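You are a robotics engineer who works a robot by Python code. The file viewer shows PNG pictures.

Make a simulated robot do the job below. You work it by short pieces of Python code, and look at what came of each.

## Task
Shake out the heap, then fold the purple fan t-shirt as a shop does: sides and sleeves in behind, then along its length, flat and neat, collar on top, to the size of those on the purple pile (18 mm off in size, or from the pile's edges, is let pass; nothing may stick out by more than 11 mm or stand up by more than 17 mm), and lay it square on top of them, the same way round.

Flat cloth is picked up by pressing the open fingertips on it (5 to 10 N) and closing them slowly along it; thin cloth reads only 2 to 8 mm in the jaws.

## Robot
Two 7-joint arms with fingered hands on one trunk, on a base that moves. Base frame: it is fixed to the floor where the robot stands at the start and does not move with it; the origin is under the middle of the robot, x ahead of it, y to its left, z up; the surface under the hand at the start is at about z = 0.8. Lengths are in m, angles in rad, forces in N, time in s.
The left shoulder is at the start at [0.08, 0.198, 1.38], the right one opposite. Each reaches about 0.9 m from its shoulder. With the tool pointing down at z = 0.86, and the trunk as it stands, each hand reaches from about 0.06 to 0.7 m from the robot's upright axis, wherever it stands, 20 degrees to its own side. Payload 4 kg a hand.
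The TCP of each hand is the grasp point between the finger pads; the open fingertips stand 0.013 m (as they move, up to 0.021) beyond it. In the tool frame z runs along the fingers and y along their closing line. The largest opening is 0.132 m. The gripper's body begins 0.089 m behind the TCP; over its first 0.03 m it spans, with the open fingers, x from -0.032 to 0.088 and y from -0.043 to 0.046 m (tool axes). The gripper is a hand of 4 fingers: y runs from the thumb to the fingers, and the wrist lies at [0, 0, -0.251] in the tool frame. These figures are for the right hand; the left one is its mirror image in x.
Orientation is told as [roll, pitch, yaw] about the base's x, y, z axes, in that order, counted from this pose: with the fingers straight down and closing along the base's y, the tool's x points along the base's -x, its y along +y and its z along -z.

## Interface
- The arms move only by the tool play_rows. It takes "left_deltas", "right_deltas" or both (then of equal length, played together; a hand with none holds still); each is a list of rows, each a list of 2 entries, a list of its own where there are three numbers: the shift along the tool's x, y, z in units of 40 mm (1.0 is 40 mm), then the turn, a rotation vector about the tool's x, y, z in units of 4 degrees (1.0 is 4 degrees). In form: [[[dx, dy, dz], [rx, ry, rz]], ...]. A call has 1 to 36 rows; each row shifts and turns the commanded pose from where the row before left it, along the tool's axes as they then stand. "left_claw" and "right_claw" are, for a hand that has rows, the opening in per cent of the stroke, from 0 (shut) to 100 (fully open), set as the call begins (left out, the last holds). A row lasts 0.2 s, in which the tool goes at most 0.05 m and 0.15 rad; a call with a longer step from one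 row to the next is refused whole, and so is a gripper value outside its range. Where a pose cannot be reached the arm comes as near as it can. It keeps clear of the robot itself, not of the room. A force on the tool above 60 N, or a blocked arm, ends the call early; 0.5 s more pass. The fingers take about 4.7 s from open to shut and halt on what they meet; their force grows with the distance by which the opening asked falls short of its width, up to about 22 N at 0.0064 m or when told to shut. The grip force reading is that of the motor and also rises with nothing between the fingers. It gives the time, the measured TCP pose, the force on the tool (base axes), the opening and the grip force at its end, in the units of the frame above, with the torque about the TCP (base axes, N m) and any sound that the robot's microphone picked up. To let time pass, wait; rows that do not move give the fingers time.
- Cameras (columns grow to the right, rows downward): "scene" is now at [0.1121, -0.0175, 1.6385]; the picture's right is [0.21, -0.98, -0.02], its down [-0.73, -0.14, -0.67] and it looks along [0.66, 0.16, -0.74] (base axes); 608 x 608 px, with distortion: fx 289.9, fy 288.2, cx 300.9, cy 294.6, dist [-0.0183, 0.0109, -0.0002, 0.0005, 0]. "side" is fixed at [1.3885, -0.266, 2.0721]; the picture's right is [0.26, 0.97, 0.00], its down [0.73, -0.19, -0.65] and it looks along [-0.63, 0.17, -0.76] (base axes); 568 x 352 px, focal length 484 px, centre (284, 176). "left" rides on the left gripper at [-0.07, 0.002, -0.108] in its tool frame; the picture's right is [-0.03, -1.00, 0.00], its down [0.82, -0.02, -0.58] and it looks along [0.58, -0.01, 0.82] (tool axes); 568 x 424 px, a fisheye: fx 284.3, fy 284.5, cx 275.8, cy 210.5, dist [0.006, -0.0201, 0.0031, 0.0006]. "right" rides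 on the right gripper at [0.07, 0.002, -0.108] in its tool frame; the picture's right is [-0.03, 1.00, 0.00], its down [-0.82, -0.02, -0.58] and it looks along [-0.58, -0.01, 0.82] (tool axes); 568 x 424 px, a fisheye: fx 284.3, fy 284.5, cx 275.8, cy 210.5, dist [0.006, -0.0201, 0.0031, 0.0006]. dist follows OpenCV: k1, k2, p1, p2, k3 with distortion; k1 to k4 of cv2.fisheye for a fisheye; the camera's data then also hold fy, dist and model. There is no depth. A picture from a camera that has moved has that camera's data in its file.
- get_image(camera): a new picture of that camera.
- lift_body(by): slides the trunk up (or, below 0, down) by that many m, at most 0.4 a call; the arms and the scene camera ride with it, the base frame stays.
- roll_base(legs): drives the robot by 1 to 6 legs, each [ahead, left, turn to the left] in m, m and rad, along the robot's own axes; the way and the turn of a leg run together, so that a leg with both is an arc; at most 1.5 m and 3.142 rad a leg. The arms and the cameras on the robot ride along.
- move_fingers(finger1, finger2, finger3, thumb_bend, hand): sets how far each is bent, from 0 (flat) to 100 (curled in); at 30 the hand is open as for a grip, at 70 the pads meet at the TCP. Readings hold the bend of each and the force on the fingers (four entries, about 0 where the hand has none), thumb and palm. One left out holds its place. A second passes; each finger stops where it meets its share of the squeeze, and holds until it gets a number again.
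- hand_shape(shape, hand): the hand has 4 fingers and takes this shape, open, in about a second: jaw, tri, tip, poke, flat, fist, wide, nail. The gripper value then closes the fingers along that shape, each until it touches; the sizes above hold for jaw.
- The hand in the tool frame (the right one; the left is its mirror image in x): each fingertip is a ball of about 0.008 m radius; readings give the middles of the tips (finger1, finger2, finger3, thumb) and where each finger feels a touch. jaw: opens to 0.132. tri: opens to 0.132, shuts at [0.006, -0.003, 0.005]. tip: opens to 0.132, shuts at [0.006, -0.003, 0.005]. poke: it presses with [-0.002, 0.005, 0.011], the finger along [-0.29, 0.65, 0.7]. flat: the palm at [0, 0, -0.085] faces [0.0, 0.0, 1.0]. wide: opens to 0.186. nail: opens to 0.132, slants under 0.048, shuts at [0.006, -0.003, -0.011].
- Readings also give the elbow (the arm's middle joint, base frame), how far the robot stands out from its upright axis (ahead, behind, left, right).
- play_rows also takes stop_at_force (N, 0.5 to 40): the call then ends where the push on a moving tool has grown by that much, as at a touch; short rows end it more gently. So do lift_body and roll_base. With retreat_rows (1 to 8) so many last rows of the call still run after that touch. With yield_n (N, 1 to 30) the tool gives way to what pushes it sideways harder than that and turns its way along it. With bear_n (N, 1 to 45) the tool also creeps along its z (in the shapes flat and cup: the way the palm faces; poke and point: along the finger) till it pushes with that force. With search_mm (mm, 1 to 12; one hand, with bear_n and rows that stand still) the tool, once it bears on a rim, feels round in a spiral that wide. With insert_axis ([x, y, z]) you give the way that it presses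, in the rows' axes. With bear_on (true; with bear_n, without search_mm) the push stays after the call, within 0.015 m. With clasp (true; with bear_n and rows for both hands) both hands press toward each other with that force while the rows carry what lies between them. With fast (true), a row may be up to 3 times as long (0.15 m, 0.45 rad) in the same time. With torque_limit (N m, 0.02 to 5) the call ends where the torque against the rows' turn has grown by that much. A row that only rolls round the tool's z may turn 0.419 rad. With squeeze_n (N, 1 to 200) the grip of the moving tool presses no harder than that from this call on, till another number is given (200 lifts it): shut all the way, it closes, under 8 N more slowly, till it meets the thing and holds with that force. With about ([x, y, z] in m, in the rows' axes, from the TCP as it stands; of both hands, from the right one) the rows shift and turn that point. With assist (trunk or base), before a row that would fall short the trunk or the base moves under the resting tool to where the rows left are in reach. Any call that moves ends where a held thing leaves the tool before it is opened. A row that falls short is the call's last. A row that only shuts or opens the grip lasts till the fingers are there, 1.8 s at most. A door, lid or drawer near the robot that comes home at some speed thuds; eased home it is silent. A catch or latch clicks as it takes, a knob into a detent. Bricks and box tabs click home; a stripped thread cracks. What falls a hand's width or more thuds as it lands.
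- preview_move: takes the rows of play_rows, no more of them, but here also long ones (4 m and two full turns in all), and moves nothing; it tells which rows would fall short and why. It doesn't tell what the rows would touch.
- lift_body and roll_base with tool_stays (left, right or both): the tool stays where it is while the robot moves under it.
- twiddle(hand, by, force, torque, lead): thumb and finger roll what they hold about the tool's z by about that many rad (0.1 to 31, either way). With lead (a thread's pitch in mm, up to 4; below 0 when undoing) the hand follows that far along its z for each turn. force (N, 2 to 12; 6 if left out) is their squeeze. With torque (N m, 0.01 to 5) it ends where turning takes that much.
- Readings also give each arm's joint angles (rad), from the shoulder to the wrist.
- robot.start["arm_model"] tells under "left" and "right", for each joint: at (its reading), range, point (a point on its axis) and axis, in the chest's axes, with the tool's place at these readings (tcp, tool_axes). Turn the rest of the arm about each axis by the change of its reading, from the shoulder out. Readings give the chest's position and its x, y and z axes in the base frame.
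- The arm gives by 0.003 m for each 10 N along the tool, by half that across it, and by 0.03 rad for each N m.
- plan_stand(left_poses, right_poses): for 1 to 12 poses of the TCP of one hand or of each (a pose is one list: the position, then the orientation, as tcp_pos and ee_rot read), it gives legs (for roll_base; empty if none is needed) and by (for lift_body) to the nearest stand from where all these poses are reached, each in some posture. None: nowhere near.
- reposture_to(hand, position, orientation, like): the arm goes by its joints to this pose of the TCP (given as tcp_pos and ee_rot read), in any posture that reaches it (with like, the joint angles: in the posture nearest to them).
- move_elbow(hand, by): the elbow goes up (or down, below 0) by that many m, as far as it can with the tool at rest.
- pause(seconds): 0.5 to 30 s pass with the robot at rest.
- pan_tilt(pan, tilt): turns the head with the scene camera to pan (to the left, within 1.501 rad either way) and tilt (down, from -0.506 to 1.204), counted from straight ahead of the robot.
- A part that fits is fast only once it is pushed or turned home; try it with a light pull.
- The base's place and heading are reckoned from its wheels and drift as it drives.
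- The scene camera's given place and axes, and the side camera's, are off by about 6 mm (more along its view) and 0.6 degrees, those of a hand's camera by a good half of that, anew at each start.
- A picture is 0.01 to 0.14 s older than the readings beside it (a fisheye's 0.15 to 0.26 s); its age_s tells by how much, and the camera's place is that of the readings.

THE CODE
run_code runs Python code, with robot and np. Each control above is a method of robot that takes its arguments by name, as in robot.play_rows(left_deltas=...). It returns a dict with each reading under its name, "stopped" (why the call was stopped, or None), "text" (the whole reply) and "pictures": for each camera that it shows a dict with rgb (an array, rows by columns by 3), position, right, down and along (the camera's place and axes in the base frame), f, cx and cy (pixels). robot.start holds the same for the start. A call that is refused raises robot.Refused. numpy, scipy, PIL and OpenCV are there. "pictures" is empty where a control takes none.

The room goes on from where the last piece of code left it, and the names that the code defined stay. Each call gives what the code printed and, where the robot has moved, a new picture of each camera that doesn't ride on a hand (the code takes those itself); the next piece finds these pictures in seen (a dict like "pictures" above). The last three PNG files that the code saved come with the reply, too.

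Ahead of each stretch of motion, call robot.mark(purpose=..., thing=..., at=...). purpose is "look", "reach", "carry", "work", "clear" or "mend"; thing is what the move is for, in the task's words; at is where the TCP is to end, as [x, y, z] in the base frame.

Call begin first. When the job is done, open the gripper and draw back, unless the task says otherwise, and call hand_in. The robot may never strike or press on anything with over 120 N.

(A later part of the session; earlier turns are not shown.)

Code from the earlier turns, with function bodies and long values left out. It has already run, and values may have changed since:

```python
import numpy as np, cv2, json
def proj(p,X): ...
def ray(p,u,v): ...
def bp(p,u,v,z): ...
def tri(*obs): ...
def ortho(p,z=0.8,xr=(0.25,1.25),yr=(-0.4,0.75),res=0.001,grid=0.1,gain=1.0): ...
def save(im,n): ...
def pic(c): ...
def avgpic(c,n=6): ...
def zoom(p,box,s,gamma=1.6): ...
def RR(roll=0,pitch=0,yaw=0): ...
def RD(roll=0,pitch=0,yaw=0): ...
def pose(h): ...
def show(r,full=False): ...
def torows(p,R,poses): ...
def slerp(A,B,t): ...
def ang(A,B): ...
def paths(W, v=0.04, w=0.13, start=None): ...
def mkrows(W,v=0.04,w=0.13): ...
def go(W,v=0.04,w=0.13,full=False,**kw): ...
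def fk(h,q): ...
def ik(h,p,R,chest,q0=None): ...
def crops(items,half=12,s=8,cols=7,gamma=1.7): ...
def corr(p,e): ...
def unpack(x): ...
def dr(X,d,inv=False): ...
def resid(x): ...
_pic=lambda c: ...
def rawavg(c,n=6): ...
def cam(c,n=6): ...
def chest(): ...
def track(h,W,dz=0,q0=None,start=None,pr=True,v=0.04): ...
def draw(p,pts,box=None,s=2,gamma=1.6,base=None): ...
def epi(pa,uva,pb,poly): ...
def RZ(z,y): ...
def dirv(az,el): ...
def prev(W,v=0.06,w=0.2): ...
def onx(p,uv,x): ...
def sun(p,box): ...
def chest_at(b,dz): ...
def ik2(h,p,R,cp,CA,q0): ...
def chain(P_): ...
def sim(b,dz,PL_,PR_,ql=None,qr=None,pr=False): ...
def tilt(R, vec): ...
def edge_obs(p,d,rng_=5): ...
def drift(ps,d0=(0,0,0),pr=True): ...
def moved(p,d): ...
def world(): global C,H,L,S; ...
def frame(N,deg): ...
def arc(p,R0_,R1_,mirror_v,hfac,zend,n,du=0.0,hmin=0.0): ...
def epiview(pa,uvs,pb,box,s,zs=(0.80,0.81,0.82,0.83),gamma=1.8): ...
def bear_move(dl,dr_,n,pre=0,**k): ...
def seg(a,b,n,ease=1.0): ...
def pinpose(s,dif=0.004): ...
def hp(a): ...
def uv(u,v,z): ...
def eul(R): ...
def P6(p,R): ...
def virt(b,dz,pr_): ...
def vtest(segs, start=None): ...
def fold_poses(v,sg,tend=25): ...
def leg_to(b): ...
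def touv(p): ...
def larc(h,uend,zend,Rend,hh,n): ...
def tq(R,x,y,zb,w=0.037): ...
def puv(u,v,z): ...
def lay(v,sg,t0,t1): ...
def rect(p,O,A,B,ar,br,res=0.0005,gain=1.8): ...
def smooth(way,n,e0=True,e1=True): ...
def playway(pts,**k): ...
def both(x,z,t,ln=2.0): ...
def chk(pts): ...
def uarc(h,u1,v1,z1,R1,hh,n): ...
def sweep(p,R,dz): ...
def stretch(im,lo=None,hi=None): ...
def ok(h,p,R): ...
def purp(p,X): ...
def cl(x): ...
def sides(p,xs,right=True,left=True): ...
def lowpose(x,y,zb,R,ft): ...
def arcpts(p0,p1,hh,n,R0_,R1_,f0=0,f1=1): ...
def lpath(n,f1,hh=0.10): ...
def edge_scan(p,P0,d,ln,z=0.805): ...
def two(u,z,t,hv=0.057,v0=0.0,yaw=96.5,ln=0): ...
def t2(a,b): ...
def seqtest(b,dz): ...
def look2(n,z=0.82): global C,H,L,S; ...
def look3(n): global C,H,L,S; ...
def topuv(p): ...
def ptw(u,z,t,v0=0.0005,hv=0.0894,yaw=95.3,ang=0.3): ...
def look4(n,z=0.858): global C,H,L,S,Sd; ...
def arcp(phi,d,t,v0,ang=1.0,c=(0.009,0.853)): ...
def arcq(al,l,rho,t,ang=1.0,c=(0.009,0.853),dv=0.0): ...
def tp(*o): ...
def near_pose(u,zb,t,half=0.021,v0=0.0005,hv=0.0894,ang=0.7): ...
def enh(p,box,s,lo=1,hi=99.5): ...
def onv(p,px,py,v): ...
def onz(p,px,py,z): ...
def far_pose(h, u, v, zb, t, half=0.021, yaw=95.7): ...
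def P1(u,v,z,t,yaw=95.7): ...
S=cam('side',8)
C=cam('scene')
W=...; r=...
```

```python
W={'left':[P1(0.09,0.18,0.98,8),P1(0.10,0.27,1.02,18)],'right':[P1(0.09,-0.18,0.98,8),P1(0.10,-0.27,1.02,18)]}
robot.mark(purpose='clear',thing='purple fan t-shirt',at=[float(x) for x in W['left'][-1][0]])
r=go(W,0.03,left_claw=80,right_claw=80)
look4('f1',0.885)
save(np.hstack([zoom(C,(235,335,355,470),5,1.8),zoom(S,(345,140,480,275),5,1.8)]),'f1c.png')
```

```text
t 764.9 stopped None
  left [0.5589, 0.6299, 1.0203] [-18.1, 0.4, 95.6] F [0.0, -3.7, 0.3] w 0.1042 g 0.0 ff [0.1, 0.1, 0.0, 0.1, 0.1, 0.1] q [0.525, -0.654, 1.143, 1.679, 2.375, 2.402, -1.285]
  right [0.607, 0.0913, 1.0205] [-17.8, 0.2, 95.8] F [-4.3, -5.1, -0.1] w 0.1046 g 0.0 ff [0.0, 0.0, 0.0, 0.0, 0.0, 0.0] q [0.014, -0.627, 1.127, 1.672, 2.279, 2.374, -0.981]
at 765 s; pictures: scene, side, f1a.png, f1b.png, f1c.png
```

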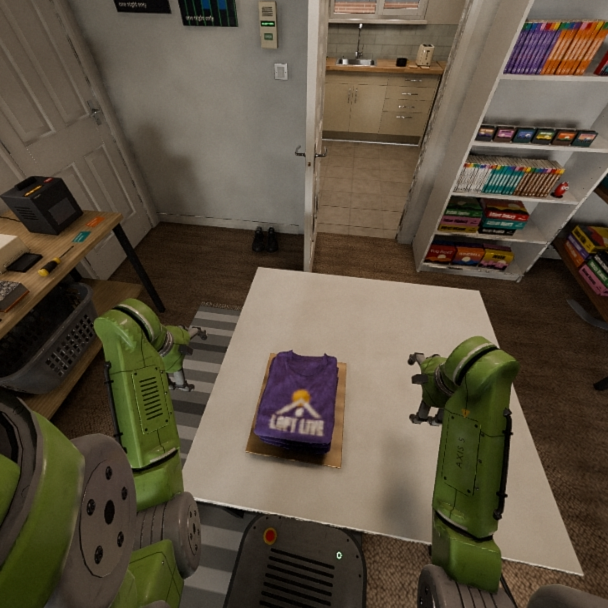

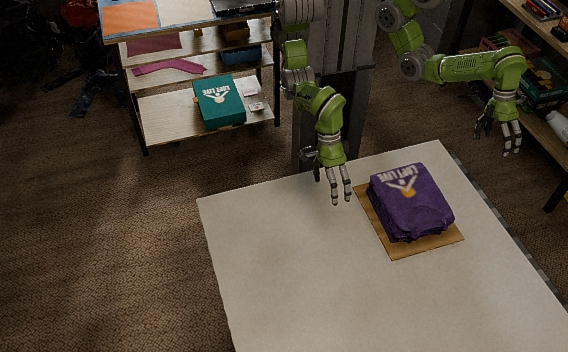

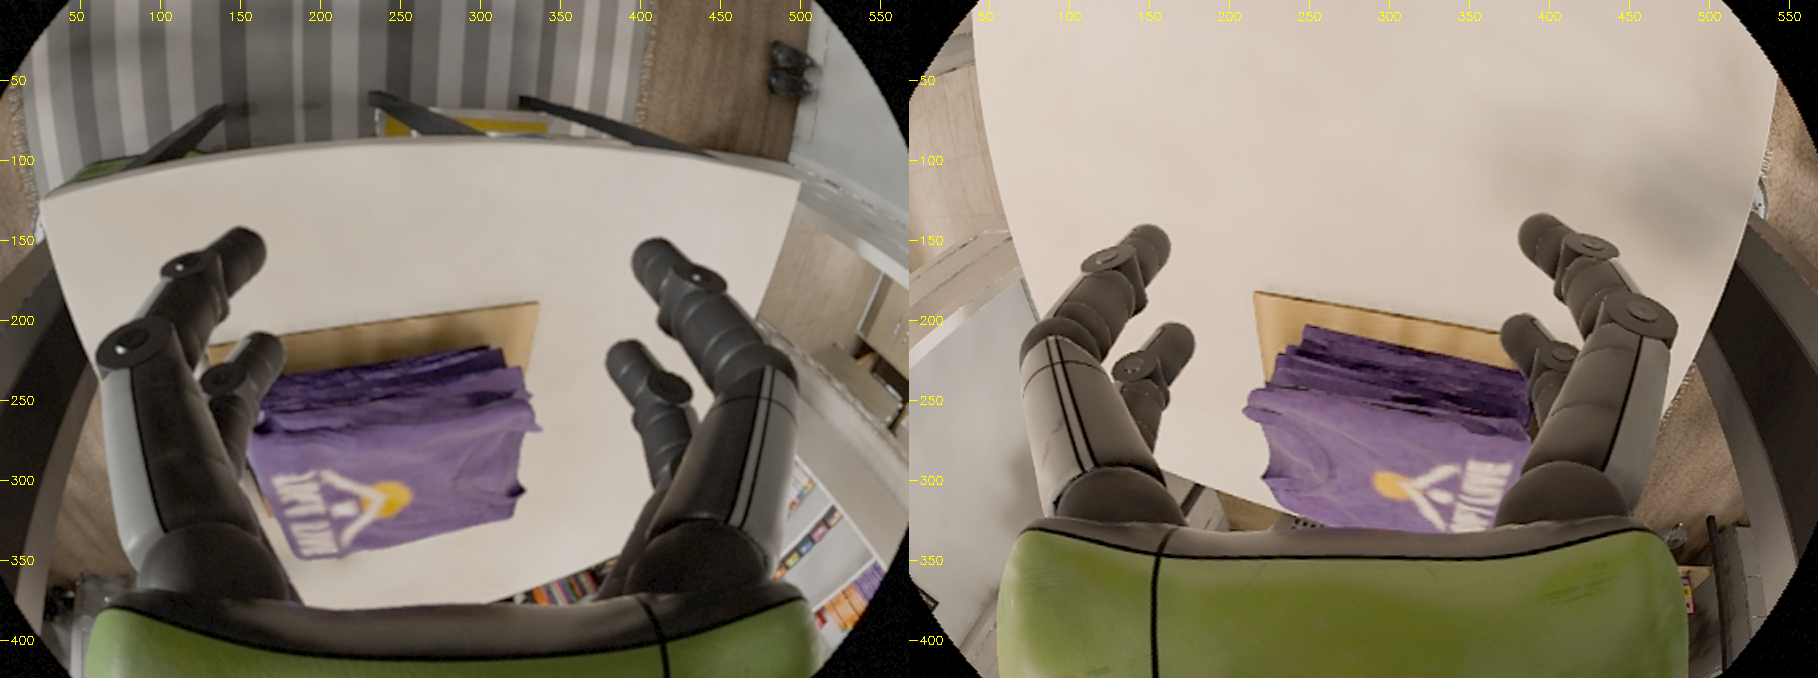

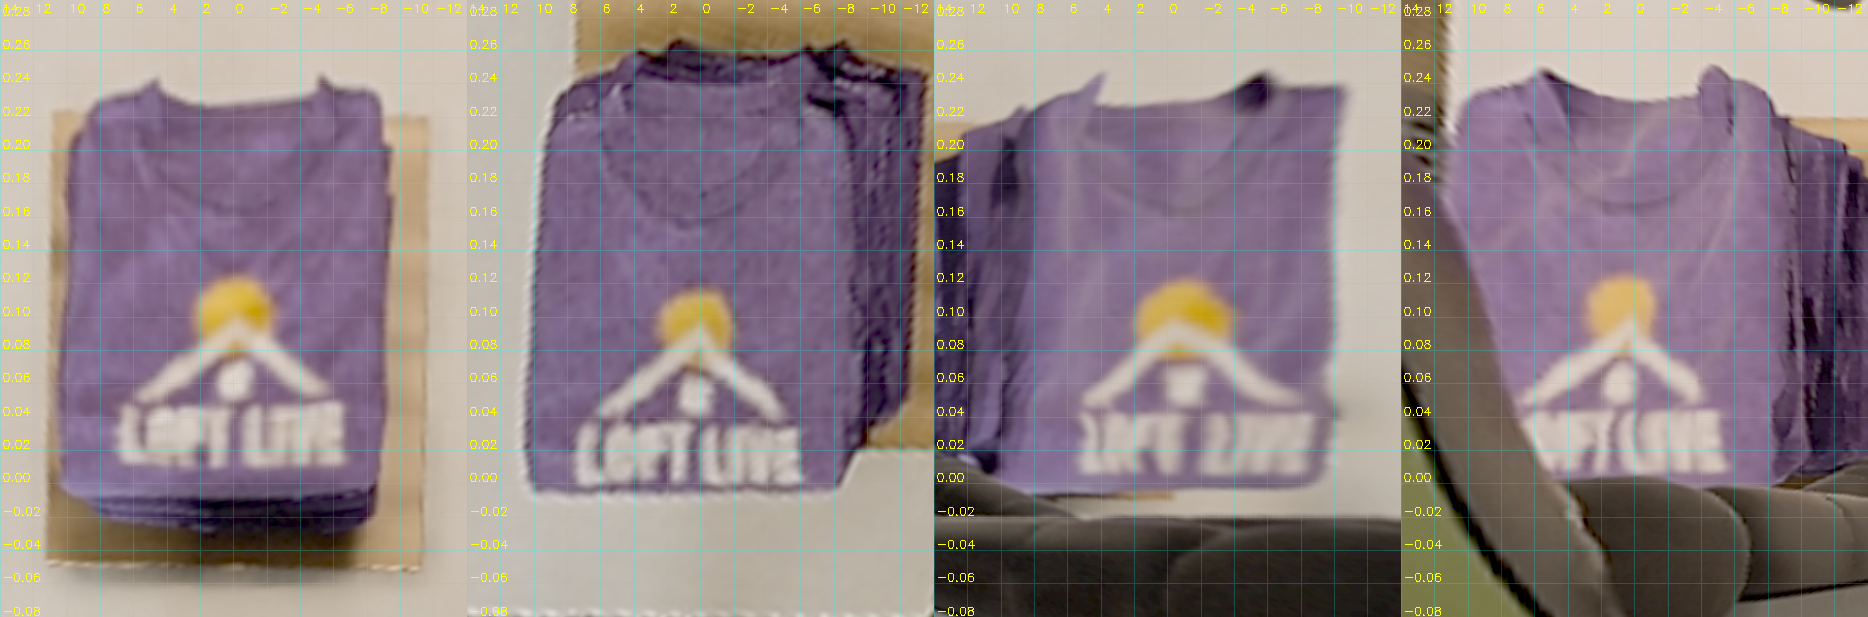

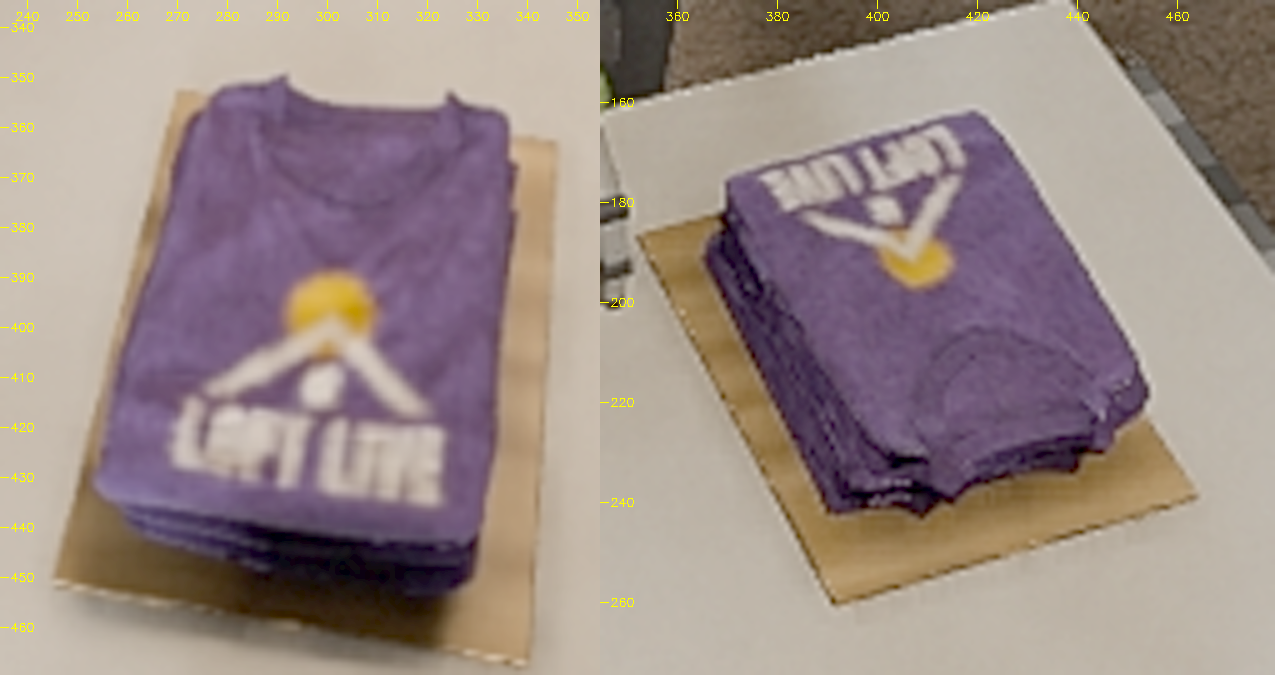

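Request:
hand_in()

```text
Handed in.
```

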